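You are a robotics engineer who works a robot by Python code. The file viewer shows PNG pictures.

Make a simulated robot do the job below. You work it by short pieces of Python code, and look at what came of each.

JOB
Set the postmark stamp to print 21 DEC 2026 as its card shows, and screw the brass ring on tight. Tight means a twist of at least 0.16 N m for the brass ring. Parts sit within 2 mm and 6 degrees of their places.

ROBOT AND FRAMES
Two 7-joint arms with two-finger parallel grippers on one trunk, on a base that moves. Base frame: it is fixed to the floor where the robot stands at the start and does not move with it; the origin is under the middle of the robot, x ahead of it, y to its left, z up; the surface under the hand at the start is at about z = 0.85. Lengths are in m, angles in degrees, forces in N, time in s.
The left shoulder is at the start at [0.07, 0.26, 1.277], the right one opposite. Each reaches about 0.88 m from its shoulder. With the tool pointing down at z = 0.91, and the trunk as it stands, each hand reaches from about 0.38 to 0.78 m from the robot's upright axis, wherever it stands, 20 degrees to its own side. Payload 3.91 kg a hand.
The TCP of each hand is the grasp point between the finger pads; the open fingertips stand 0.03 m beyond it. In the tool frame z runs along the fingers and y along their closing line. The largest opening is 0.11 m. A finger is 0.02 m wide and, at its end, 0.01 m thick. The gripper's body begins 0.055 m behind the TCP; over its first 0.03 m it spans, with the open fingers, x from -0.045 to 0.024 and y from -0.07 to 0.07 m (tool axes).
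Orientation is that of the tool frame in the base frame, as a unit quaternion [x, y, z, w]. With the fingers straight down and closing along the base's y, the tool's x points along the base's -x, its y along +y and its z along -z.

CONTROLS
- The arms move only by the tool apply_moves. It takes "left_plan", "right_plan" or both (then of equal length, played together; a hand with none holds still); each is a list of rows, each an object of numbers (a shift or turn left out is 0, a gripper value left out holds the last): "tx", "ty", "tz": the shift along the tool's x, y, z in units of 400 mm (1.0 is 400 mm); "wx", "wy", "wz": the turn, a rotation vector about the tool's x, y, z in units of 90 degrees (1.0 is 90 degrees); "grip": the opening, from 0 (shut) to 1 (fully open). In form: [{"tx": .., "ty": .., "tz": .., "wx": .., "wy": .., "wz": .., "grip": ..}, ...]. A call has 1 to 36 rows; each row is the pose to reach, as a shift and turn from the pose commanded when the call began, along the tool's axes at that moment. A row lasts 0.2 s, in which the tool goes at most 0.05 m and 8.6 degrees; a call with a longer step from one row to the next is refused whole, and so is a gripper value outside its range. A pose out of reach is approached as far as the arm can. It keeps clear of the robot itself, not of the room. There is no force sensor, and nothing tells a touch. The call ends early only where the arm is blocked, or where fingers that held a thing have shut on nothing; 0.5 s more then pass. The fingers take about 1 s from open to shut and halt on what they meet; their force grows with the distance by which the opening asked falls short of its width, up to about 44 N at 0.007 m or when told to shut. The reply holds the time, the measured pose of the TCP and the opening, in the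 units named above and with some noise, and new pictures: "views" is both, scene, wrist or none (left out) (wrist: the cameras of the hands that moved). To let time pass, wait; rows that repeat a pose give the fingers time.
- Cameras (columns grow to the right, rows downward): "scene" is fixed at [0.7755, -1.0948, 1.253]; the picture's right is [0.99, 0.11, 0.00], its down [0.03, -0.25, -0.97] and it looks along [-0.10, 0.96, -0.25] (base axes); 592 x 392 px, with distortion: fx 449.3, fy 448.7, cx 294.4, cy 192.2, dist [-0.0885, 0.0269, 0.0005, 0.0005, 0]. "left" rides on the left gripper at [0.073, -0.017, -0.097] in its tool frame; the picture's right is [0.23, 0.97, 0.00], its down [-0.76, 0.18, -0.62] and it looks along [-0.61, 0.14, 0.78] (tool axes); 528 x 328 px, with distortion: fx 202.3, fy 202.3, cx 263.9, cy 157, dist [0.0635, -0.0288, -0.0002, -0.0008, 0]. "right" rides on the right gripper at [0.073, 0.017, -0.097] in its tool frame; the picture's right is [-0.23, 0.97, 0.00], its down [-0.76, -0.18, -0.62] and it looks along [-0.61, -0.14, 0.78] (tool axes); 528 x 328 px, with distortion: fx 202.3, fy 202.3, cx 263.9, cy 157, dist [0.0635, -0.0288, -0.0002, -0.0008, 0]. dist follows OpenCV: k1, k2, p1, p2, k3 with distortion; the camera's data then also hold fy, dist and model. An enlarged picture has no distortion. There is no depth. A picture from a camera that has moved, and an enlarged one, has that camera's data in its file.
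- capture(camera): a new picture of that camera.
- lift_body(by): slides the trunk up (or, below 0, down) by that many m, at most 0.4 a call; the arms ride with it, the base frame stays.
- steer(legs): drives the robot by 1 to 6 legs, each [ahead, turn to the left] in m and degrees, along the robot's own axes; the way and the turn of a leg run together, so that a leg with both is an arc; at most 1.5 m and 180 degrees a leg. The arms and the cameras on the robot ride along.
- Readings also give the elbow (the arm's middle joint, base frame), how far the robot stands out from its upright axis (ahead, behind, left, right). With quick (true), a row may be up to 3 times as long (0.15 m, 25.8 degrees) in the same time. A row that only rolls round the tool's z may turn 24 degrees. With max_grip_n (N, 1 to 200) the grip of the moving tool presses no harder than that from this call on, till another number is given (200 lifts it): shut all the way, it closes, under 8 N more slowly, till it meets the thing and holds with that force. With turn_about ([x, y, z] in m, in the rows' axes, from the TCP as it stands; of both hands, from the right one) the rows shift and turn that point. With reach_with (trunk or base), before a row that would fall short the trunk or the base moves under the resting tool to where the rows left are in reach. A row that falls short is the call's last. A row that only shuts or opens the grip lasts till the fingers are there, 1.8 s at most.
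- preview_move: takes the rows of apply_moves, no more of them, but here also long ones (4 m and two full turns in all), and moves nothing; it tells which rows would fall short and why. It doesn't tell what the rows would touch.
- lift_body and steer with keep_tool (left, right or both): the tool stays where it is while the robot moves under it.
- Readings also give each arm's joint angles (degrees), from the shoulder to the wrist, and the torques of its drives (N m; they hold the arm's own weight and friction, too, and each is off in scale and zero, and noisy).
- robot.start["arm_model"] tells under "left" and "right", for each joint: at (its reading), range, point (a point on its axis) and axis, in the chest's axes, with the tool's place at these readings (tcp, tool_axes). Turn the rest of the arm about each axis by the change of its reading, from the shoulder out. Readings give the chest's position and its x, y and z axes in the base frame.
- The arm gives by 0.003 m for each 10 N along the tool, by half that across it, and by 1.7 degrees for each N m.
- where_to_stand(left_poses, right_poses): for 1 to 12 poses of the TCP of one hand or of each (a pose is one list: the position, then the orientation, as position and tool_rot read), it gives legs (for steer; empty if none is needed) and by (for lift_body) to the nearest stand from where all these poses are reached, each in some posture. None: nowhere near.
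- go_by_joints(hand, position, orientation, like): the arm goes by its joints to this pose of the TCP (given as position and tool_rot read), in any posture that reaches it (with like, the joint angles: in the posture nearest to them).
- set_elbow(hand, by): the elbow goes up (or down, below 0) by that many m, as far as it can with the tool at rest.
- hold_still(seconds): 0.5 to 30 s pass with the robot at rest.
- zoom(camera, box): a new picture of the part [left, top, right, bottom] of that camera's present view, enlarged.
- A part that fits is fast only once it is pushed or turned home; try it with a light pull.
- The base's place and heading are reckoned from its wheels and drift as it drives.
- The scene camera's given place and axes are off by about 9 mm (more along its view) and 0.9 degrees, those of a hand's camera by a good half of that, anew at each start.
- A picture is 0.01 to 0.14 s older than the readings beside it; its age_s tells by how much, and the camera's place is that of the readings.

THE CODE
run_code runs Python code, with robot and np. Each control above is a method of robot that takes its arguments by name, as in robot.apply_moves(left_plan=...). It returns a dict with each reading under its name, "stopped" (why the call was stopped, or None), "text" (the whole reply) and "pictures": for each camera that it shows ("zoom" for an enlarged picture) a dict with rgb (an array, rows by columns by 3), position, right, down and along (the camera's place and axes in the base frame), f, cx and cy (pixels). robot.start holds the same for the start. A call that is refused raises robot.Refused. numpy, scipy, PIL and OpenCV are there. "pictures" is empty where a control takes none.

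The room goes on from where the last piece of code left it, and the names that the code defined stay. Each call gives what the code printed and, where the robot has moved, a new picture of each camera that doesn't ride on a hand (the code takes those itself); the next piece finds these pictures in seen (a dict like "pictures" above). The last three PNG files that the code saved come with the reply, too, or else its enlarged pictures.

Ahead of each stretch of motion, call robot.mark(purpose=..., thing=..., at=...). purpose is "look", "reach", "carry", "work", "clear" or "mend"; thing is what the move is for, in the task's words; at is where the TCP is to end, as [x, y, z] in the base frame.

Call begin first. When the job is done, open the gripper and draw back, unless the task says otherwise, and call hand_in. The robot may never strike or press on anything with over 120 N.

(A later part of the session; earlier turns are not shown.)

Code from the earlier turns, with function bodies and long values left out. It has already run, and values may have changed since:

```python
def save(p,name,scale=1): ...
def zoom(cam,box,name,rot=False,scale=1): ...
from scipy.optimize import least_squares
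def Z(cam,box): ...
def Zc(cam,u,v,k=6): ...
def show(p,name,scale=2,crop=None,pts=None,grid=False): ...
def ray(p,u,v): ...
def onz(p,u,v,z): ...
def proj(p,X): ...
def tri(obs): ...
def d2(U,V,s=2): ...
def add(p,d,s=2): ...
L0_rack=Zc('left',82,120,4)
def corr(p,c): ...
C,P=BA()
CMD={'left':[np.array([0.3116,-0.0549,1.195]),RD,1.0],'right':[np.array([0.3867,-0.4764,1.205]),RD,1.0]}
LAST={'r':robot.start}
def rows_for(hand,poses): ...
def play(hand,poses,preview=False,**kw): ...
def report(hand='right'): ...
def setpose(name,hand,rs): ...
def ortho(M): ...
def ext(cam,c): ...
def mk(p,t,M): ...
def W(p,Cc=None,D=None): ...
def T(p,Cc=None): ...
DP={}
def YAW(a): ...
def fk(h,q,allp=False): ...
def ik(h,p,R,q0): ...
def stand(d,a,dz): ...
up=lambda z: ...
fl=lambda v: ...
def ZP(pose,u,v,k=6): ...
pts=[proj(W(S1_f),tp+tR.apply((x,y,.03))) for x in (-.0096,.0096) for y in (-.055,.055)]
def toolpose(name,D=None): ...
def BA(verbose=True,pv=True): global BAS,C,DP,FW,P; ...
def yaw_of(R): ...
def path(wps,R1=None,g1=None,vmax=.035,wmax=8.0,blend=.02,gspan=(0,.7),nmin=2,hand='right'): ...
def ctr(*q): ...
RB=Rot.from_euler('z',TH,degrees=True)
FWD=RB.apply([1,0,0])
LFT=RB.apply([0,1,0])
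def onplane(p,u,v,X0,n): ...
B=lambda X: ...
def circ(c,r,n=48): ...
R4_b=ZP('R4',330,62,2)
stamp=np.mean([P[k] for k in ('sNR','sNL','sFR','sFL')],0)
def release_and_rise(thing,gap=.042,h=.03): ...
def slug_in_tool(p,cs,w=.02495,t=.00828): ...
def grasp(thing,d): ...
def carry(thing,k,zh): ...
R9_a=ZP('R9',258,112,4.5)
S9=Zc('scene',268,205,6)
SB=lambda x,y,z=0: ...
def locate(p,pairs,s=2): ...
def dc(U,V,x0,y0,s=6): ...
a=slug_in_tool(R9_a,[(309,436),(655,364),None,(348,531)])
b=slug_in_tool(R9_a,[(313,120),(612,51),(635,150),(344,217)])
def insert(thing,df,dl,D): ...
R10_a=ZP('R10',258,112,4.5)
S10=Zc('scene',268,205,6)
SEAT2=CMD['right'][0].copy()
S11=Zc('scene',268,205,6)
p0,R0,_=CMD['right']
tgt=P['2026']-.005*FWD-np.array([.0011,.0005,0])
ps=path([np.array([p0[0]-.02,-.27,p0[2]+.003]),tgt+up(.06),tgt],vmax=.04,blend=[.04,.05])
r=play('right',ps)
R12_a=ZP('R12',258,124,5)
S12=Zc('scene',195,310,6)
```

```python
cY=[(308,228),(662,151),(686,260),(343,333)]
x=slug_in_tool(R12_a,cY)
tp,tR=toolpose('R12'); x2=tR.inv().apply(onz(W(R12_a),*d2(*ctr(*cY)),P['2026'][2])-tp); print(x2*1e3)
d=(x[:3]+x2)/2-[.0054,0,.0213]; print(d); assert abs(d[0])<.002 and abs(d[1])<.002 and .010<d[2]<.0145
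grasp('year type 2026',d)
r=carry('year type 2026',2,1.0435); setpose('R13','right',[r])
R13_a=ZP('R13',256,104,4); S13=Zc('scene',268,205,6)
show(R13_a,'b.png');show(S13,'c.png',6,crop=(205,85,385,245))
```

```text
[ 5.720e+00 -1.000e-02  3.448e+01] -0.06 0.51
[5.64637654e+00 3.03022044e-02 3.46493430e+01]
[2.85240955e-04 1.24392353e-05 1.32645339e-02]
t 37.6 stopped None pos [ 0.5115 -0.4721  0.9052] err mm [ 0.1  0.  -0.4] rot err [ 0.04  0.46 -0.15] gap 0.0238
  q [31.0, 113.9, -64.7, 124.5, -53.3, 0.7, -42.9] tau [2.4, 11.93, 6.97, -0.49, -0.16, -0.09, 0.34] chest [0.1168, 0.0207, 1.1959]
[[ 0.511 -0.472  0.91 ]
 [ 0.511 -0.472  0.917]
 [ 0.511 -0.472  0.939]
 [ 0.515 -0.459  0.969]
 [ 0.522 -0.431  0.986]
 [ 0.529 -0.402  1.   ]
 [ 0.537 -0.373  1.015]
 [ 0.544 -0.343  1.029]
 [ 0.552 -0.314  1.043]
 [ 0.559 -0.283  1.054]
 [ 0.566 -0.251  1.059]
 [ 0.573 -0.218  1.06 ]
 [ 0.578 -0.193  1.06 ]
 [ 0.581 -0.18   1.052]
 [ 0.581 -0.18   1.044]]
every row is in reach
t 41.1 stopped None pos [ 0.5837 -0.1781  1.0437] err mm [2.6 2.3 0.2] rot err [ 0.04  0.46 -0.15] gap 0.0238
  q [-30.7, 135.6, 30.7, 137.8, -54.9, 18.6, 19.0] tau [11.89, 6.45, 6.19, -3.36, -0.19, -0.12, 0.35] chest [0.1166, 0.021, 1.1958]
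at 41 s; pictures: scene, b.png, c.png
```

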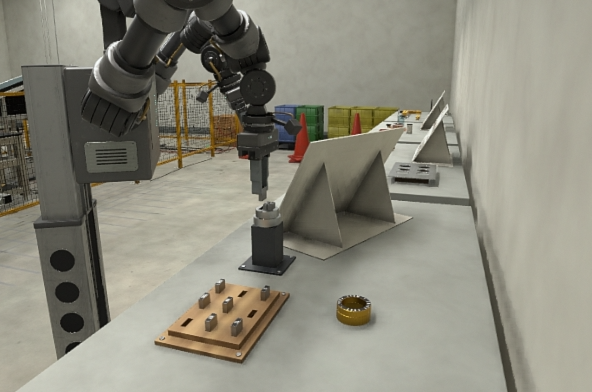

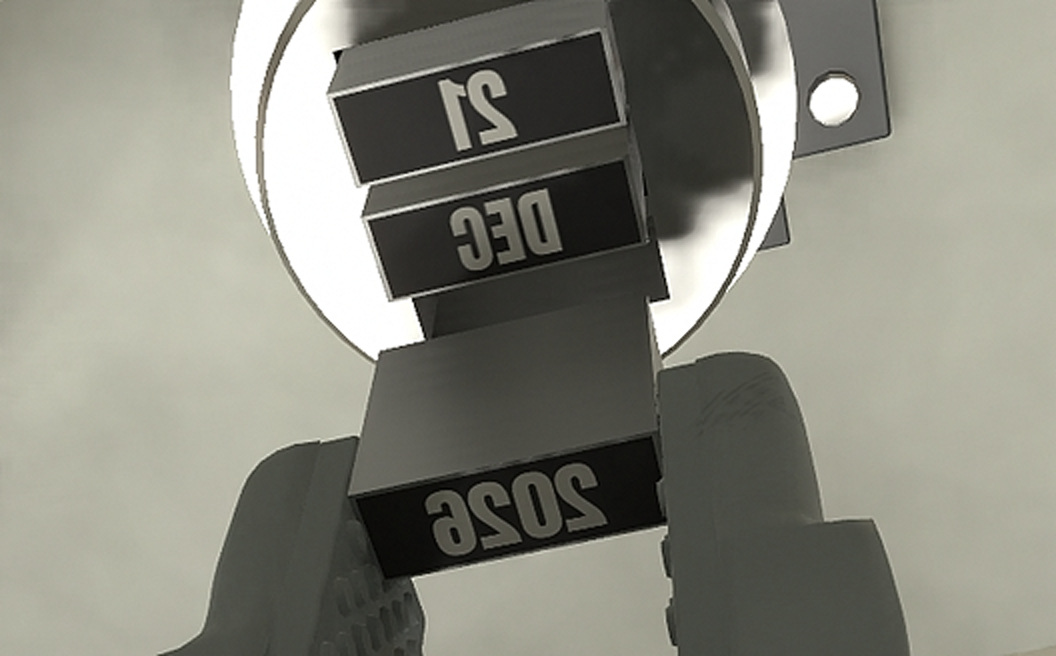

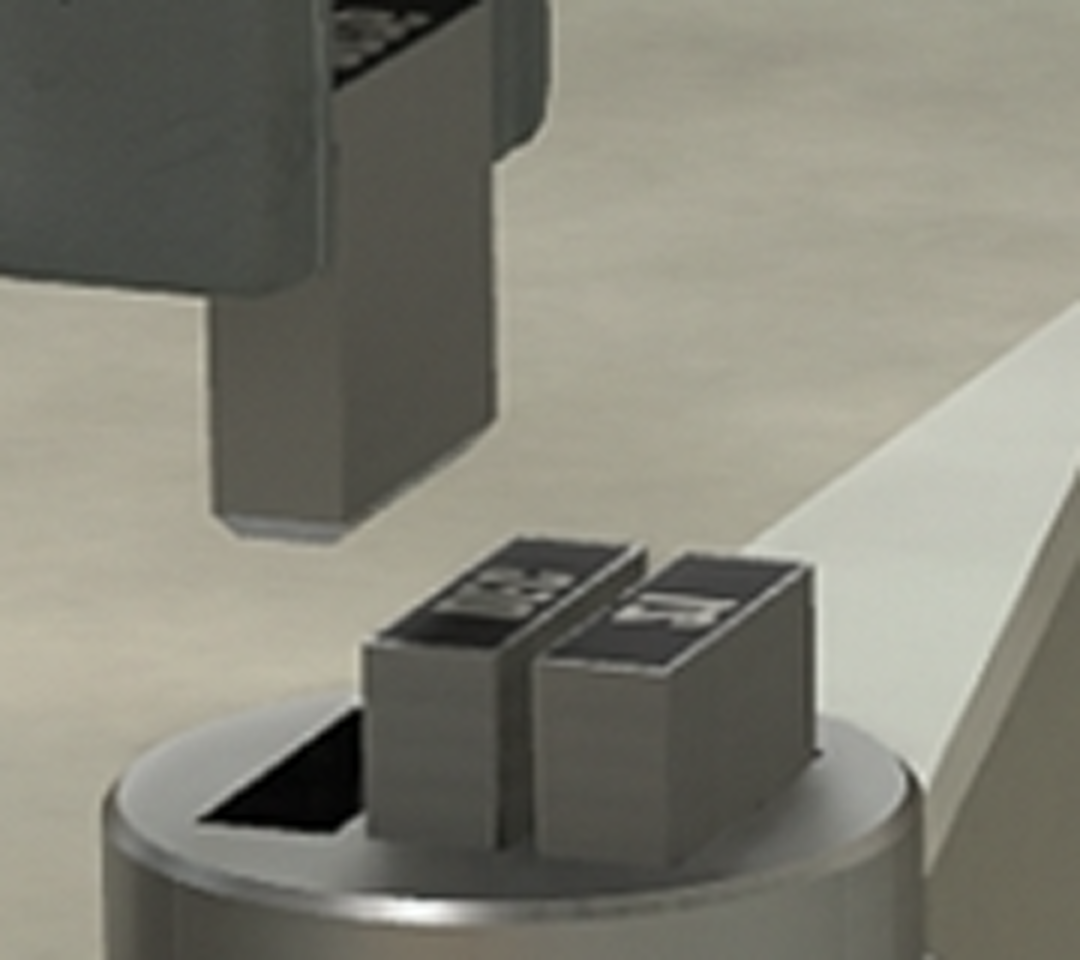

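```python
locate(R13_a,[(P['sFL'],(332,52)),(P['bNR'],(834,99)),(P['sNR'],(669,298)),(SB(-6.45,-12.75),(652,215)),(SB(15.07,12.02,12.01),(328,94)),(SB(15.05,-12.78,12.05),(606,27))])
for n,a,b in (('lowL',(379,351),(497,416)),('lowR',(648,292),(343,523)),('DECL',(360,217),(646,546)),('DECR',(629,156),(496,651))):
    X,e=tri([(W(R13_a),*d2(*a)),(W(S13),*dc(*b,205,85))]); print(n,B(X),np.round(np.array(e)*1e3,2))
a=slug_in_tool(R13_a,[(348,495),(657,430),None,(383,580)]); b=slug_in_tool(R13_a,[(360,217),(629,156),(648,243),(389,302)]); print((b-a)[:3]*1e3)
```

```text
pose corr [-0.48 -1.92 -0.05] [0.13 0.1  0.13] max res px 0.6116952805401183
lowL [-5.83 13.27 19.12] [0.06 0.06]
lowR [ -5.86 -11.81  19.11] [0.02 0.02]
DECL [ 3.99 12.64 11.94] [0.07 0.07]
DECR [  3.97 -12.38  12.23] [0.03 0.03]
[ 4.77 -0.17 21.09] -0.19 0.8
[15.16  0.58 53.33] 0.09 0.48
[10.38799316  0.75123588 32.2444448 ]
at 41 s; pictures: none, as the robot has not moved
```

```python
r=insert('year type 2026',-.0008,-.0006,.0352); setpose('R14','right',[r])
R14_a=ZP('R14',256,104,4); S14=Zc('scene',268,205,6)
show(R14_a,'b.png');show(S14,'c.png',6,crop=(185,125,385,265))
```

```text
t 43.5 stopped None pos [ 0.5809 -0.1785  1.0114] err mm [0.7 2.3 3.1] rot err [ 0.02  0.23 -0.15] gap 0.0238
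  q [-36.4, 135.5, 29.6, 138.7, -53.1, 11.7, 19.4] tau [10.23, 5.36, 4.76, -0.99, 0.07, 0.11, 0.37] chest [0.1167, 0.0215, 1.1954]
at 43 s; pictures: scene, b.png, c.png
```

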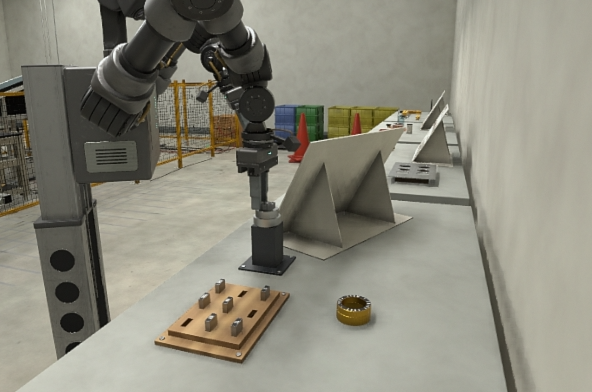

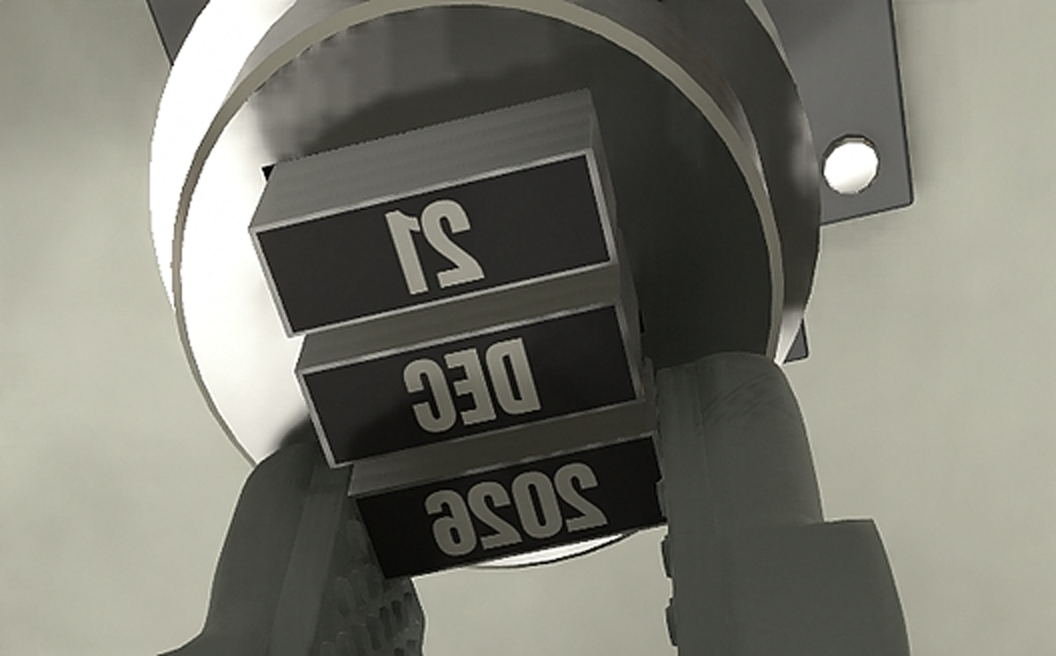

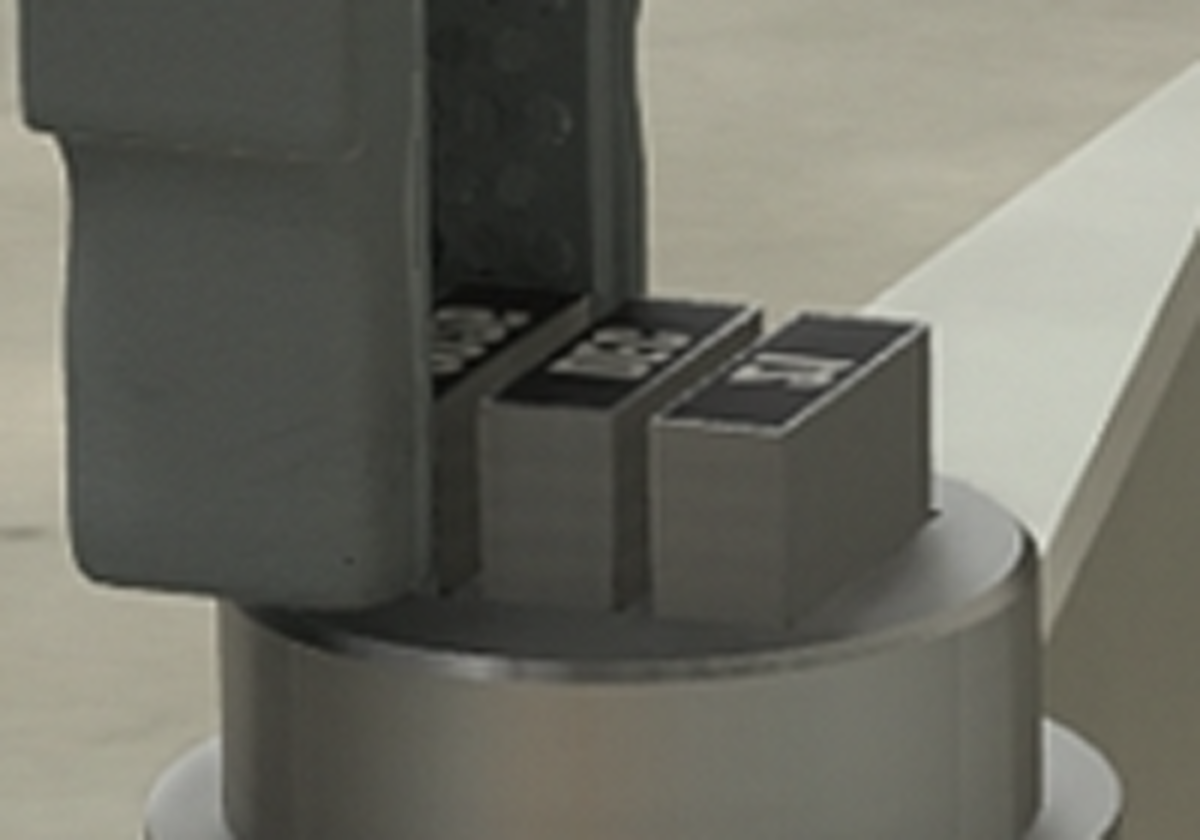

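```python
SEAT3=CMD['right'][0].copy()
r=release_and_rise('year type 2026')
assert r['right_finger_gap']>.035
setpose('R15','right',[r]); R15_a=ZP('R15',250,80,3.6); show(R15_a,'a.png')
p0,R0,_=CMD['right']
ring=(P['star1']+P['star2'])/2; print(ring)
tgt=ring-np.array([.001,.0007,0]); tgt[2]=ring[2]+.03+.008
ps=path([np.array([.625,-.29,p0[2]]),tgt+up(.05),tgt],YAW(190),.085/.11,vmax=.04,blend=[.05,.05])
r=play('right',ps,preview=True); assert 'every row' in r['text']
robot.mark(purpose='reach',thing='brass ring',at=fl(tgt-up(.028)))
r=play('right',ps); setpose('R16','right',[r])
R16_a=ZP('R16',258,122,2.6); S16=Zc('scene',354,300,6); S16s=Zc('scene',268,205,6)
show(R16_a,'b.png');show(S16,'c.png')
```

```text
t 45.2 stopped None pos [ 0.5815 -0.1791  1.0396] err mm [1.3 1.7 1.3] rot err [ 0.02  0.23 -0.15] gap 0.0417
  q [-31.2, 135.6, 30.0, 138.5, -54.4, 17.2, 19.3] tau [11.12, 6.03, 5.97, -2.79, -0.15, -0.07, 0.34] chest [0.1171, 0.0213, 1.1952]
[ 0.78448351 -0.38898861  0.87705167]
every row is in reach
t 48.2 stopped None pos [ 0.7853 -0.3896  0.9144] err mm [ 1.8  0.1 -0.7] rot err [ 0.12 -0.1  -0.02] gap 0.0857
  q [-55.5, 126.5, 14.5, 80.3, -46.2, 26.6, -55.8] tau [15.36, 6.84, 5.85, -4.1, -0.08, -0.25, 0.38] chest [0.1165, 0.0208, 1.1956]
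at 48 s; pictures: scene, a.png, b.png, c.png
```

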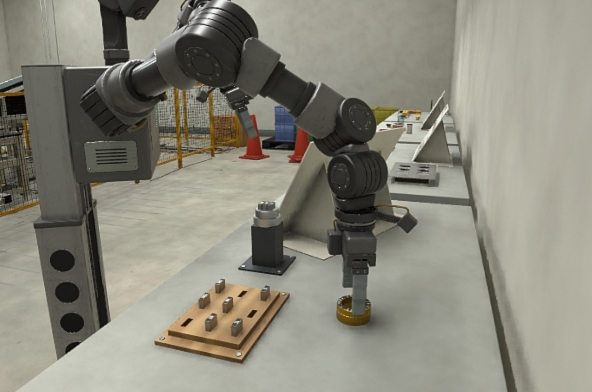

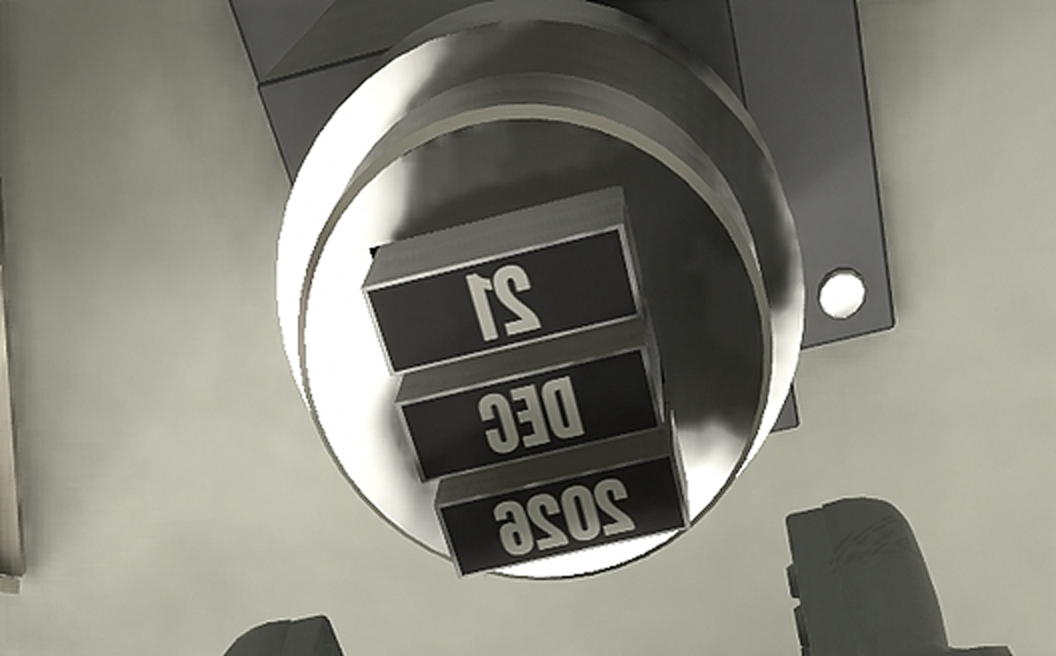

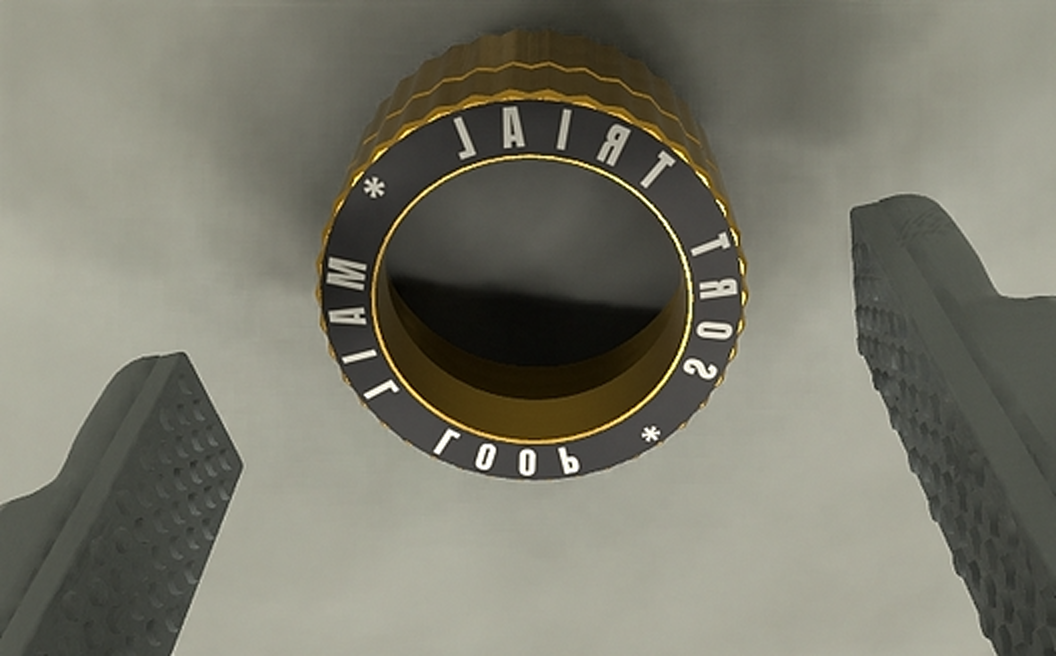

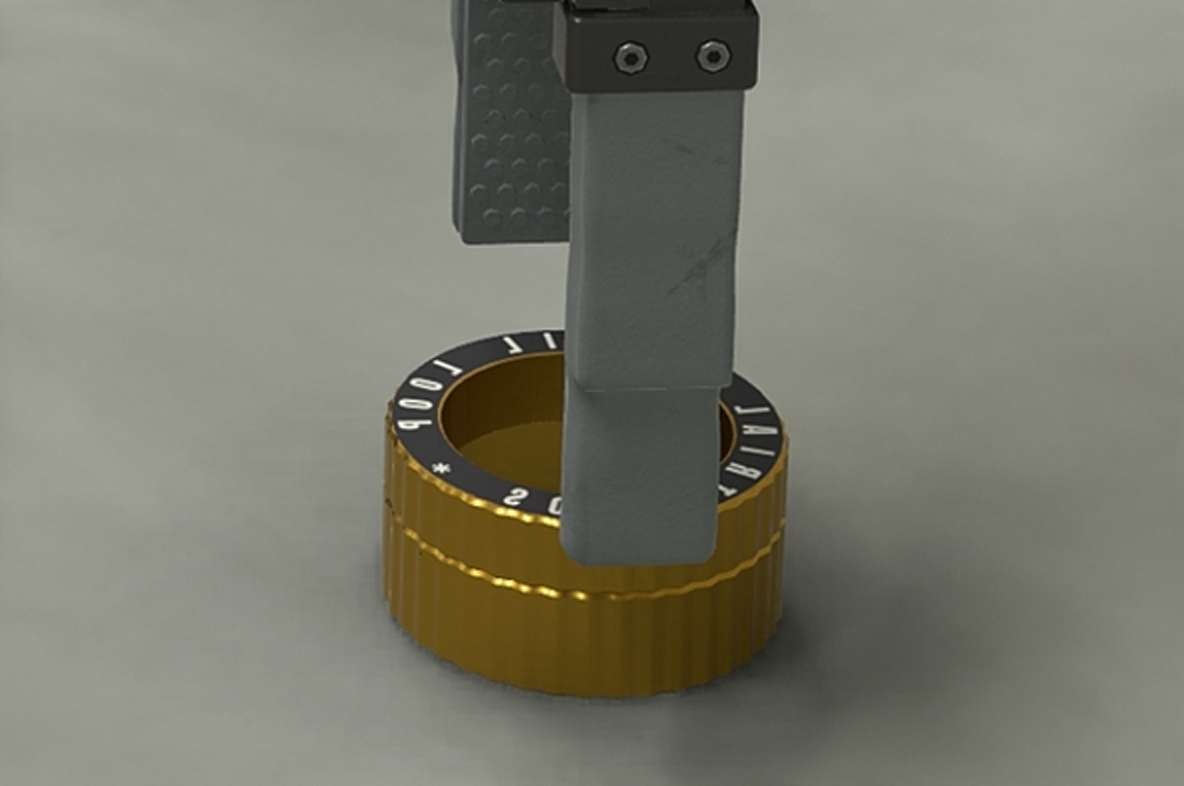

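```python
from scipy.ndimage import map_coordinates
def rim_pts(p,q,c,r0,dr=.002,n=90,thr=25):
    im=p['rgb'].astype(float); yel=im[...,0]-im[...,2]; out=[]
    for a in np.linspace(0,2*np.pi,n,endpoint=False):
        rs=np.linspace(r0-dr,r0+dr,81); X=c+np.outer(rs,[np.cos(a),np.sin(a),0]); uv=proj(q,X)
        if uv.min()<1 or uv[:,0].max()>im.shape[1]-2 or uv[:,1].max()>im.shape[0]-2: continue
        v=map_coordinates(yel,[uv[:,1],uv[:,0]],order=1); g=v[:-10]-v[10:]; i=np.argmax(g)
        if g[i]>thr: out.append(uv[i+5])
    return np.array(out)
def fit_circle(q,uv,c0,r0,fixr=False):
    def f(x):
        z=x[2] if fixr else c0[2]; rr=r0 if fixr else x[2]
        X=np.array([onz(q,u,v,z) for u,v in uv]); return (np.linalg.norm(X[:,:2]-x[:2],axis=1)-rr)*1e3
    s=least_squares(f,[c0[0],c0[1],c0[2] if fixr else r0],x_scale=1e-3,loss='soft_l1',f_scale=.1); return s.x,np.median(np.abs(s.fun)),len(uv)
tp,tR=toolpose('R16'); c0=tR.inv().apply(ring-tp); print(c0*1e3)
uv=rim_pts(R16_a,T(R16_a),c0,.0223); x,e,n=fit_circle(T(R16_a),uv,c0,.0223); print(x*1e3,e,n)
s1=onz(T(R16_a),*d2(651,434),c0[2]); s2=onz(T(R16_a),*d2(374,187),c0[2]); print((s1+s2)/2*1e3,np.linalg.norm(s1-s2),np.linalg.norm(P['star1']-P['star2']))
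RR=x[2]; xr=x
show(S16s,'a.png',4,crop=(200,105,400,285))
```

```text
[-0.77905112 -0.67576667 37.34802151]
[ 0.77511031  1.56147533 22.01384042] 0.04561452516247885 49
[-0.127217    0.19581844 37.34802151] 0.05296547923473071 0.0525882535979305
at 48 s; pictures: a.png
```

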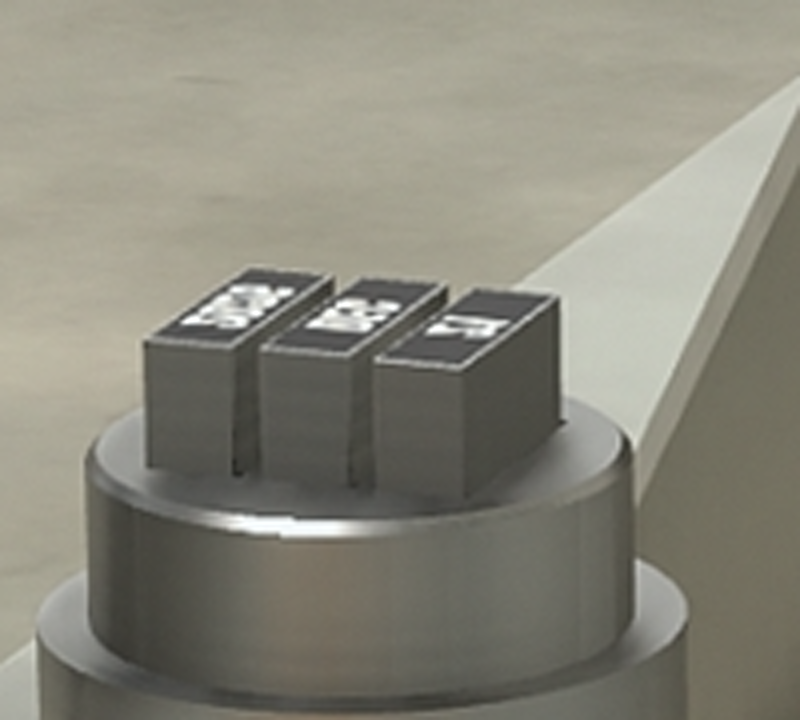

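```python
p0,R0,_=CMD['right']; tgt=p0+R0.apply([.001,.0016,.027])
robot.mark(purpose='reach',thing='brass ring',at=fl(tgt))
r=play('right',path([tgt],vmax=.011)+[(tgt,R0,0.0)],max_grip_n=22)
assert .054<r['right_finger_gap']<.063 and r['stopped'] is None
p0=CMD['right'][0]
AX=SEAT2+.0053*FWD; AX[2]=0; print(AX)
tgt=AX+up(1.031)
ps=[(p0+up(.004),R0,None)]+path([p0+up(.07),np.array([.62,-.29,1.05]),AX+up(1.05),tgt],vmax=.035,blend=[.035,.05,.02])
r=play('right',ps,preview=True); assert 'every row' in r['text']
robot.mark(purpose='carry',thing='brass ring',at=fl(AX+up(1.002)))
r=play('right',ps); setpose('R17','right',[r])
R17_a=ZP('R17',262,135,2.4); S17=Zc('scene',268,200,6)
show(R17_a,'b.png');show(S17,'c.png')
```

```text
t 51.1 stopped None pos [ 0.7868 -0.3903  0.8879] err mm [ 2.1  0.8 -0.2] rot err [ 0.23  0.02 -0.13] gap 0.0581
  q [-60.1, 126.6, 15.4, 78.7, -43.1, 25.9, -55.2] tau [14.97, 6.23, 4.88, -4.36, -0.1, -0.35, 0.37] chest [0.1165, 0.0209, 1.1956]
[ 0.59661516 -0.18305184  0.        ]
every row is in reach
t 54.6 stopped None pos [ 0.5987 -0.1817  1.0314] err mm [2.1 1.4 0.4] rot err [ 0.23  0.02 -0.13] gap 0.0581
  q [-32.7, 136.2, 27.9, 135.3, -53.0, 16.5, -4.7] tau [12.63, 5.77, 6.48, -2.66, -0.19, -0.09, 0.35] chest [0.1166, 0.0208, 1.1961]
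at 55 s; pictures: scene, b.png, c.png
```

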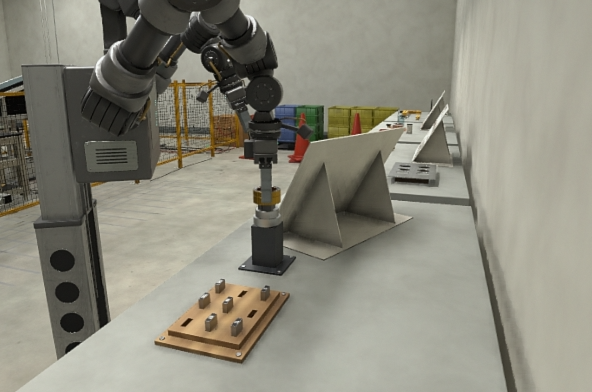

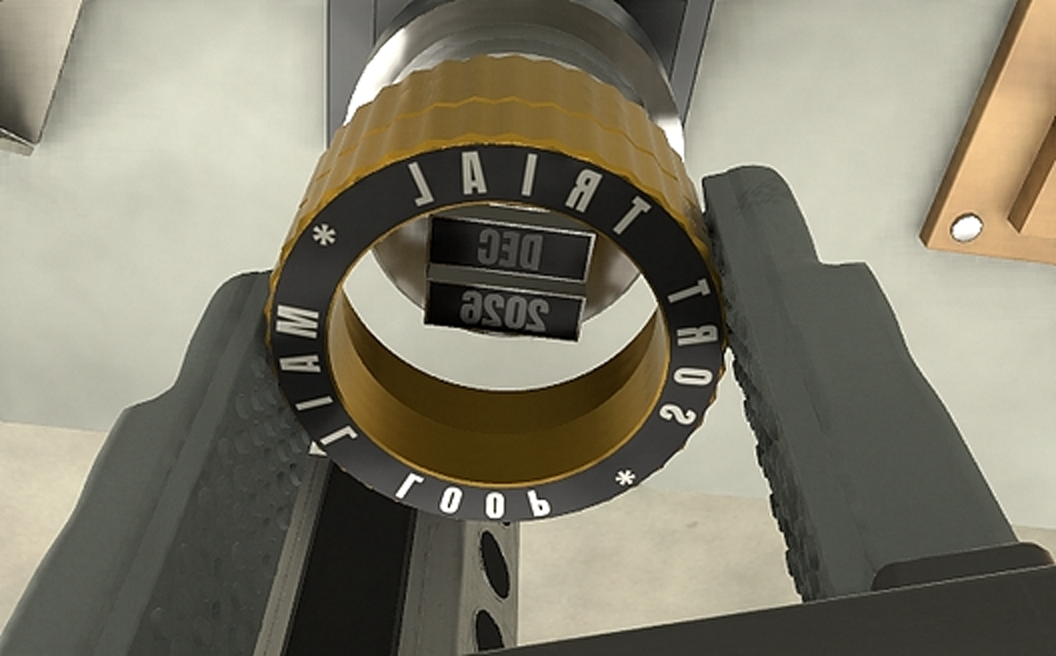

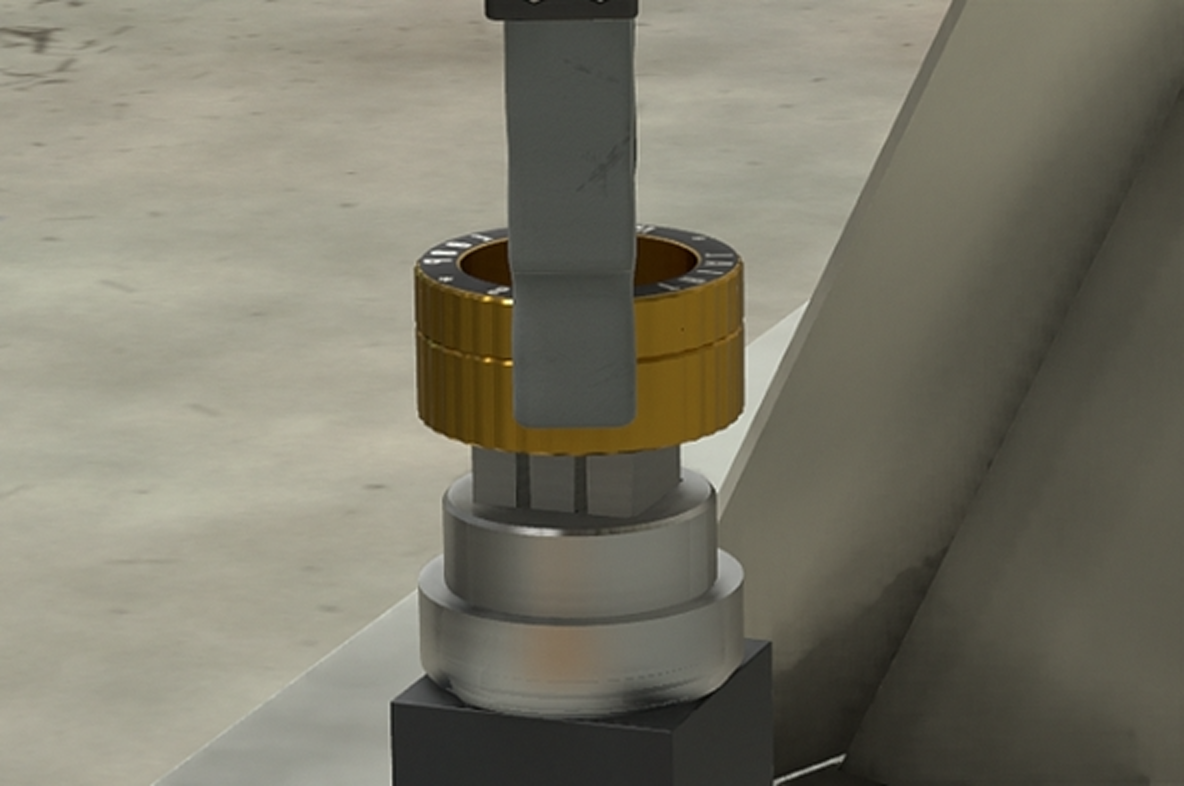

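```python
R17_b=ZP('R17',258,65,2.5); show(R17_b,'a.png')
R17_c=ZP('R17',258,120,6); show(R17_c,'b.png')
RR=.0220*52.59/52.97
c0=np.array([0,0,.009]); uv=rim_pts(R17_a,T(R17_a),c0,RR,dr=.003); x,e,n=fit_circle(T(R17_a),uv,c0,RR,True); print(x*1e3,e,n); ringT=x
```

```text
[ 0.10901544 -0.13343966 10.83321835] 0.048091106077933 84
at 55 s; pictures: a.png, b.png
```

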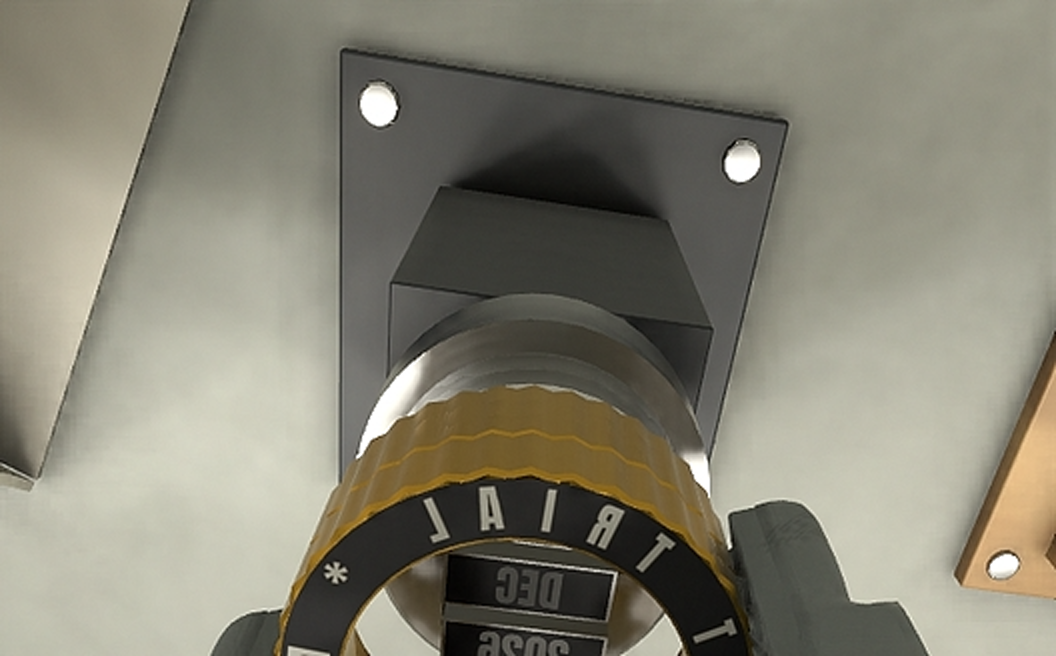

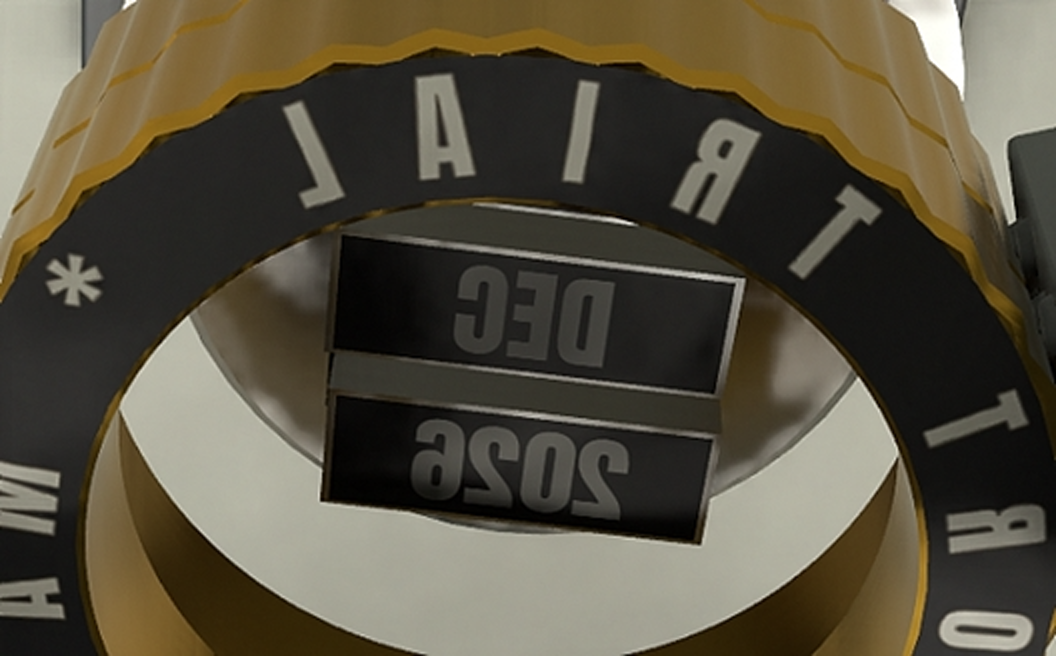

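```python
def conv(p,q,U,V):
    u,v=d2(U,V); u2=(u-p['cx'])/p['f']*q['f']+q['cx']; v2=(v-p['cy'])/p['f']*q['f']+q['cy']; return ((u2+.5)*2-.5,(v2+.5)*2-.5)
locate(R17_b,[(P['bFL'],(379,104)),(P['bFR'],(742,161)),(P['rNL'],(1003,565)),(SB(3.99,12.64,12.05),conv(R17_c,R17_b,335,231)),(SB(3.97,-12.38,12.05),conv(R17_c,R17_b,745,277)),(SB(-4.3,-12.38,12.05),conv(R17_c,R17_b,724,400)),(SB(-4.3,12.64,12.05),conv(R17_c,R17_b,328,351))])
tp,tR=toolpose('R17'); rc=tp+tR.apply(ringT); print('ring top',(rc-stamp)*1e3,'ring bottom',(tp+tR.apply(ringT+[0,0,.027])-stamp)*1e3, np.degrees((tR*YAW(190).inv()).as_rotvec()))
pts=np.r_[proj(W(S17),circ(rc,.0296,24)),proj(W(S17),circ(rc-up(.027),.0296,24)),proj(W(S17),circ(stamp-up(.0165),.0295,24))]
show(S17,'a.png',4,crop=(190,100,390,340),pts=pts)
```

```text
Traceback (most recent call last):
  File "code40", line 4, in <module>
    locate(R17_b,[(P['bFL'],(379,104)),(P['bFR'],(742,161)),(P['rNL'],(1003,565)),(SB(3.99,12.64,12.05),conv(R17_c,R17_b,335,231)),(SB(3.97,-12.38,12.05),conv(R17_c,R17_b,745,277)),(SB(-4.3,-12.38,12.05),conv(R17_c,R17_b,724,400)),(SB(-4.3,12.64,12.05),conv(R17_c,R17_b,328,351))])
                                                             ~^^^^^^^
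KeyError: 'rNL'
at 55 s; pictures: none, as the robot has not moved
```

```python
P['rNL'],e=tri([(W(L0_rack),*d2(952,326)),(W(R4_b),*d2(705,320))]); print(P['rNL'],e)
locate(R17_b,[(P['bFL'],(379,104)),(P['bFR'],(742,161)),(P['rNL'],(1003,565)),(SB(3.99,12.64,12.05),conv(R17_c,R17_b,335,231)),(SB(3.97,-12.38,12.05),conv(R17_c,R17_b,745,277)),(SB(-4.3,-12.38,12.05),conv(R17_c,R17_b,724,400)),(SB(-4.3,12.64,12.05),conv(R17_c,R17_b,328,351))])
tp,tR=toolpose('R17'); rc=tp+tR.apply(ringT); print('ring top',(rc-stamp)*1e3,'ring bottom',(tp+tR.apply(ringT+[0,0,.027])-stamp)*1e3, np.degrees((tR*YAW(190).inv()).as_rotvec()))
pts=np.r_[proj(W(S17),circ(rc,.0296,24)),proj(W(S17),circ(rc-up(.027),.0296,24)),proj(W(S17),circ(stamp-up(.0165),.0295,24))]
show(S17,'a.png',4,crop=(190,100,390,340),pts=pts)
```

```text
[ 0.52677385 -0.31110122  0.85807178] [np.float64(0.00011883384899130257), np.float64(0.00011883384899125091)]
pose corr [-0.4  -0.79 -0.12] [0.01 0.32 0.04] max res px 0.546766372625143
ring top [ 0.71316678  1.1232865  42.35978823] ring bottom [ 0.55249189  1.23439696 15.36049495] [ 0.23552632  0.34114499 -0.08717726]
at 55 s; pictures: a.png
```

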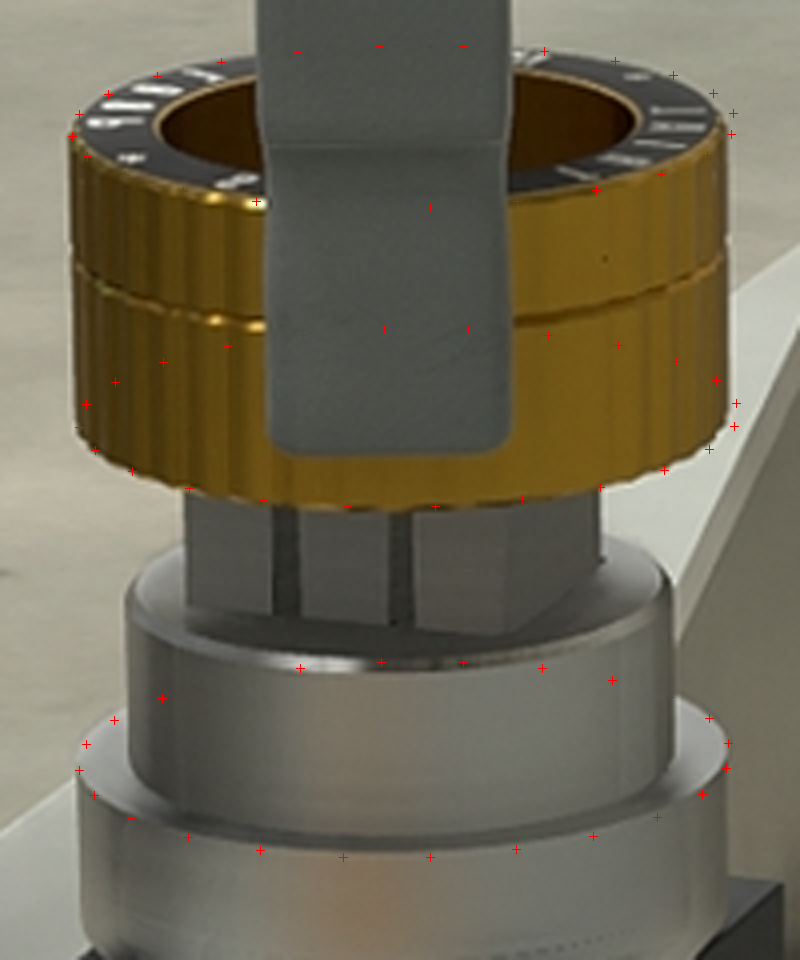

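```python
p0,R0,_=CMD['right']; a=p0+np.array([-.0003,-.0011,0])
ps=[(a-up(z),R0,None) for z in (.003,.008,.012,.0145,.017,.020,.023)]
robot.mark(purpose='carry',thing='brass ring',at=fl(a-up(.028)))
r=play('right',ps); setpose('R18','right',[r])
R18_a=ZP('R18',262,135,2.4); S18=Zc('scene',268,200,6)
show(R18_a,'b.png');show(S18,'c.png',4,crop=(190,140,390,380))
```

```text
t 56.4 stopped None pos [ 0.5976 -0.1839  1.0075] err mm [ 1.3  0.3 -0.5] rot err [ 0.22  0.13 -0.13] gap 0.0581
  q [-36.7, 135.2, 28.1, 135.4, -52.7, 12.3, -5.0] tau [12.36, 5.62, 6.37, -2.69, -0.23, -0.31, 0.35] chest [0.1166, 0.0208, 1.1959]
at 56 s; pictures: scene, b.png, c.png
```

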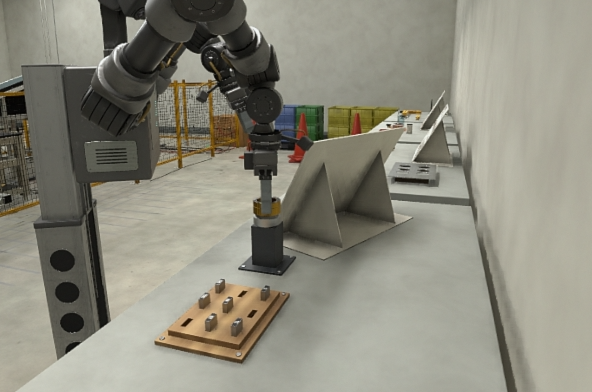

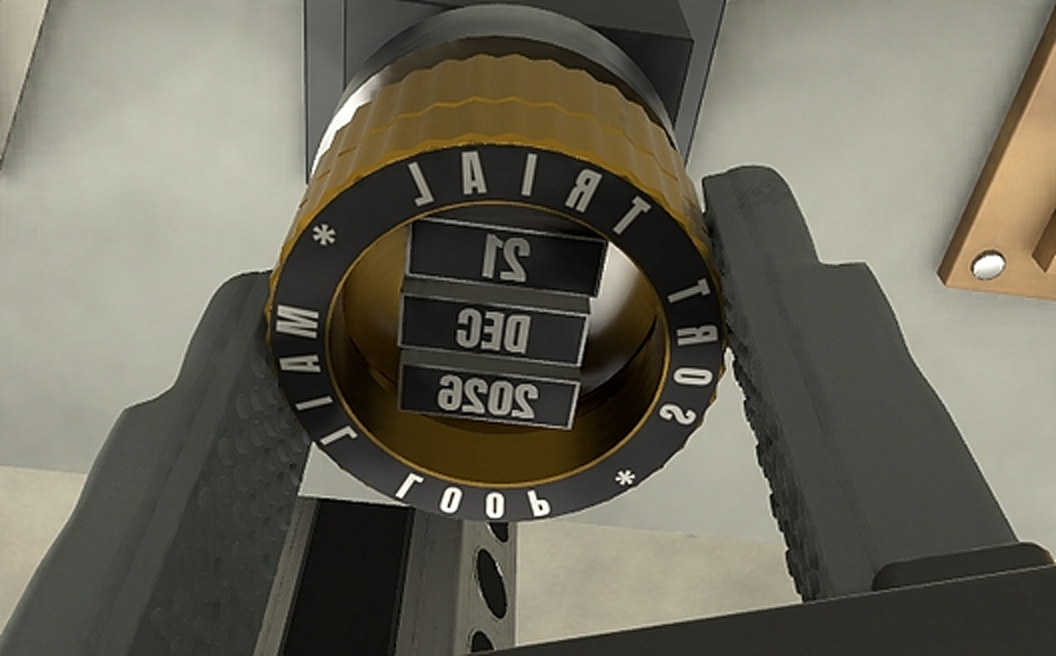

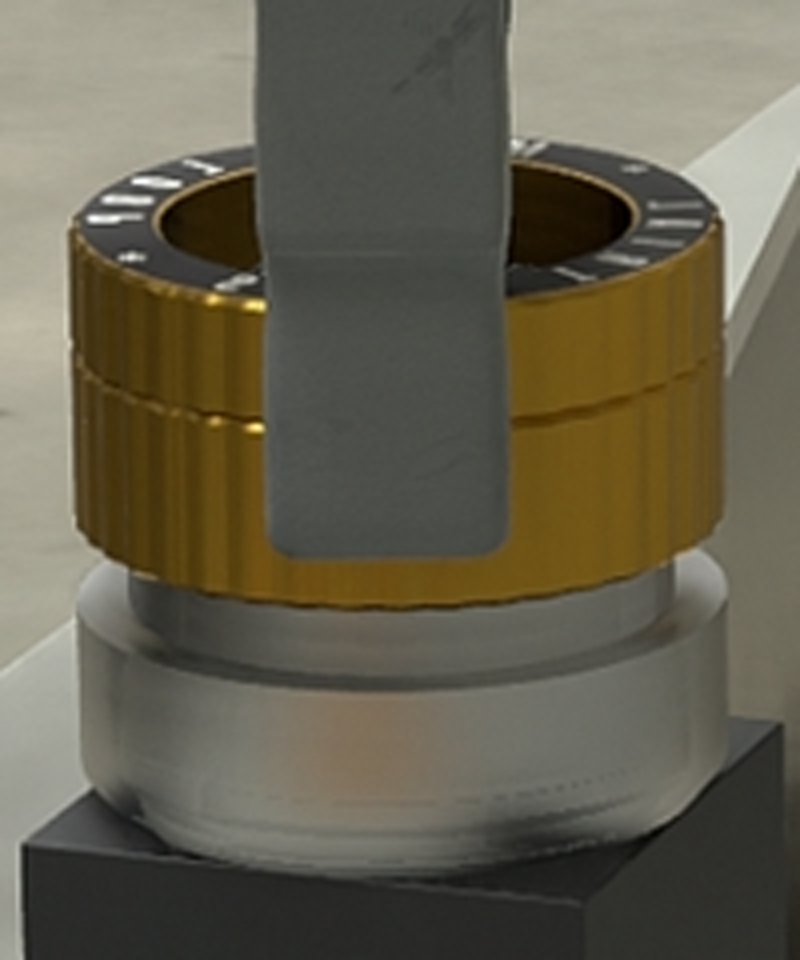

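```python
p0,R0,_=CMD['right']
ps=[(p0-up(z),R0,None) for z in (.002,.004,.006)]
r=play('right',ps); setpose('R19','right',[r])
R19_a=ZP('R19',262,135,2.4); S19=Zc('scene',268,200,6)
show(R19_a,'b.png');show(S19,'c.png',4,crop=(190,140,390,380))
```

```text
t 57.3 stopped None pos [ 0.5978 -0.1838  1.0059] err mm [1.5 0.4 3.9] rot err [ 0.23  0.02 -0.13] gap 0.0581
  q [-37.4, 135.4, 28.0, 135.3, -52.5, 11.8, -5.0] tau [10.71, 5.61, 4.97, -1.83, -0.03, -0.09, 0.31] chest [0.1163, 0.0213, 1.197]
at 57 s; pictures: scene, b.png, c.png
```

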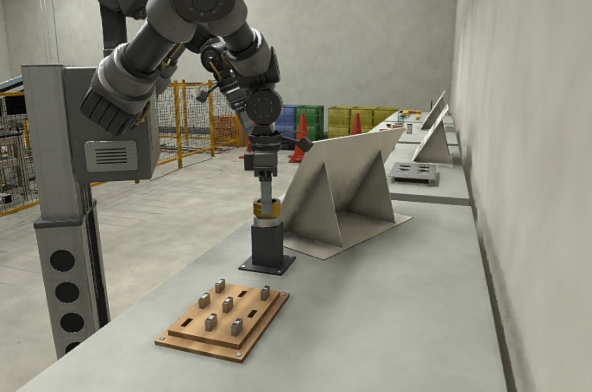

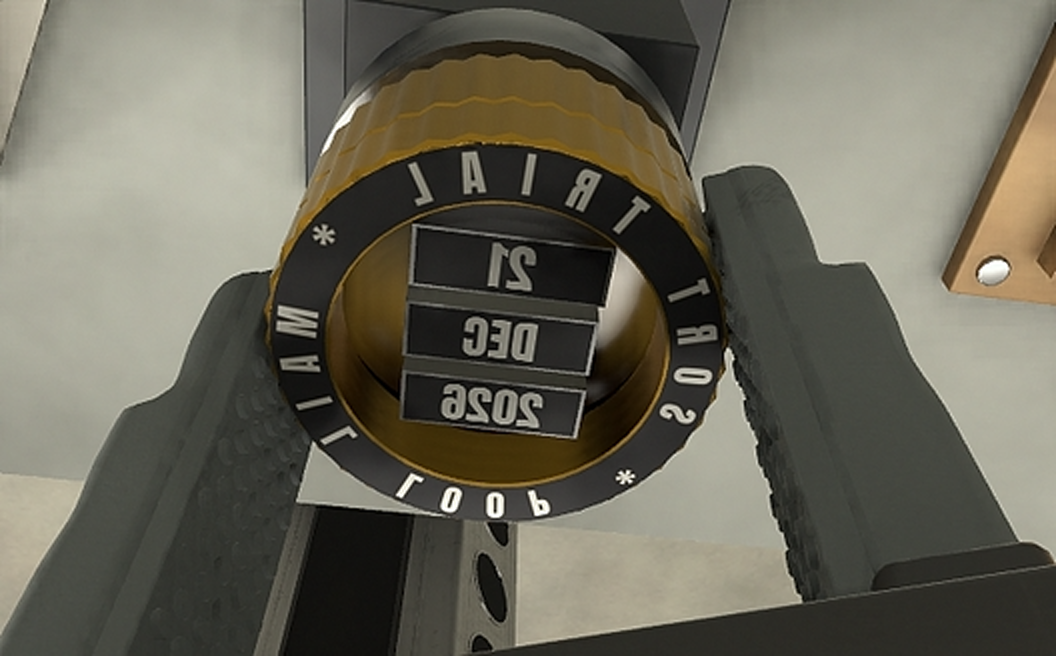

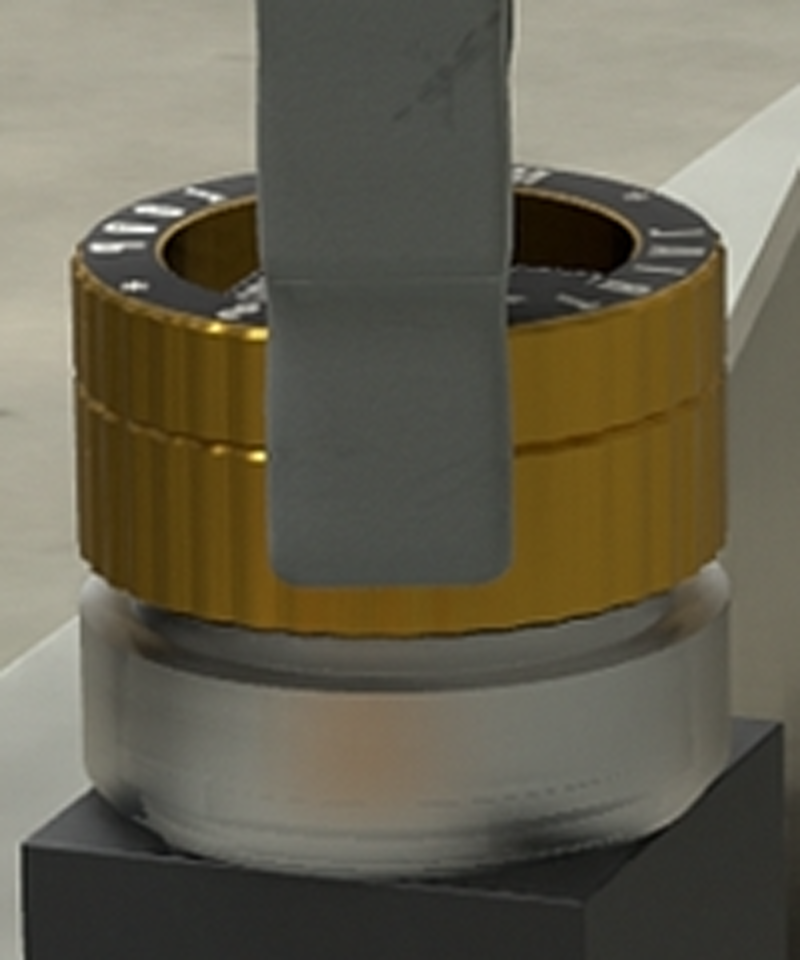

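```python
YW=190.
def turn_rows(p,y0,y1,step=18,first=5):
    D=abs(y1-y0); sg=np.sign(y1-y0)
    for n in range(2,37):
        v=np.array([min(1,(i+1)/3,(n-i)/3) for i in range(n)]); v=v/v.sum()*D
        if v.max()<=step and v[0]<=8.3: break
    return [(np.array(p),YAW(y0+sg*s),None) for s in np.cumsum(v)]
def look(name):
    setpose(name,'right',[LAST['r']]); a=ZP(name,262,135,2.4); s=Zc('scene',268,200,6)
    show(a,'b.png');show(s,'c.png',4,crop=(190,140,390,380)); return a,s
p0=CMD['right'][0]+up(.0008)
ps=turn_rows(p0,190,24,step=15)
r=play('right',ps,preview=True); assert 'every row' in r['text']
robot.mark(purpose='work',thing='brass ring',at=fl(p0))
r=play('right',ps,max_grip_n=12); YW=24.
print([l for l in r['text'].split('\n') if 'allow' in l])
R20_a,S20=look('R20')
```

```text
every row is in reach
t 60.4 stopped None pos [ 0.5992 -0.1823  1.0042] err mm [2.9 1.9 1.4] rot err [ 0.07 -0.34  0.24] gap 0.0581
  q [-37.5, 135.2, 28.9, 135.6, -53.2, 11.5, 161.1] tau [11.36, 5.18, 4.68, 0.62, 0.17, 0.34, 0.42] chest [0.1169, 0.0211, 1.1964]
["right joints allow a turn about the tool's z of: [10.0, -330.0]"]
at 60 s; pictures: scene, b.png, c.png
```

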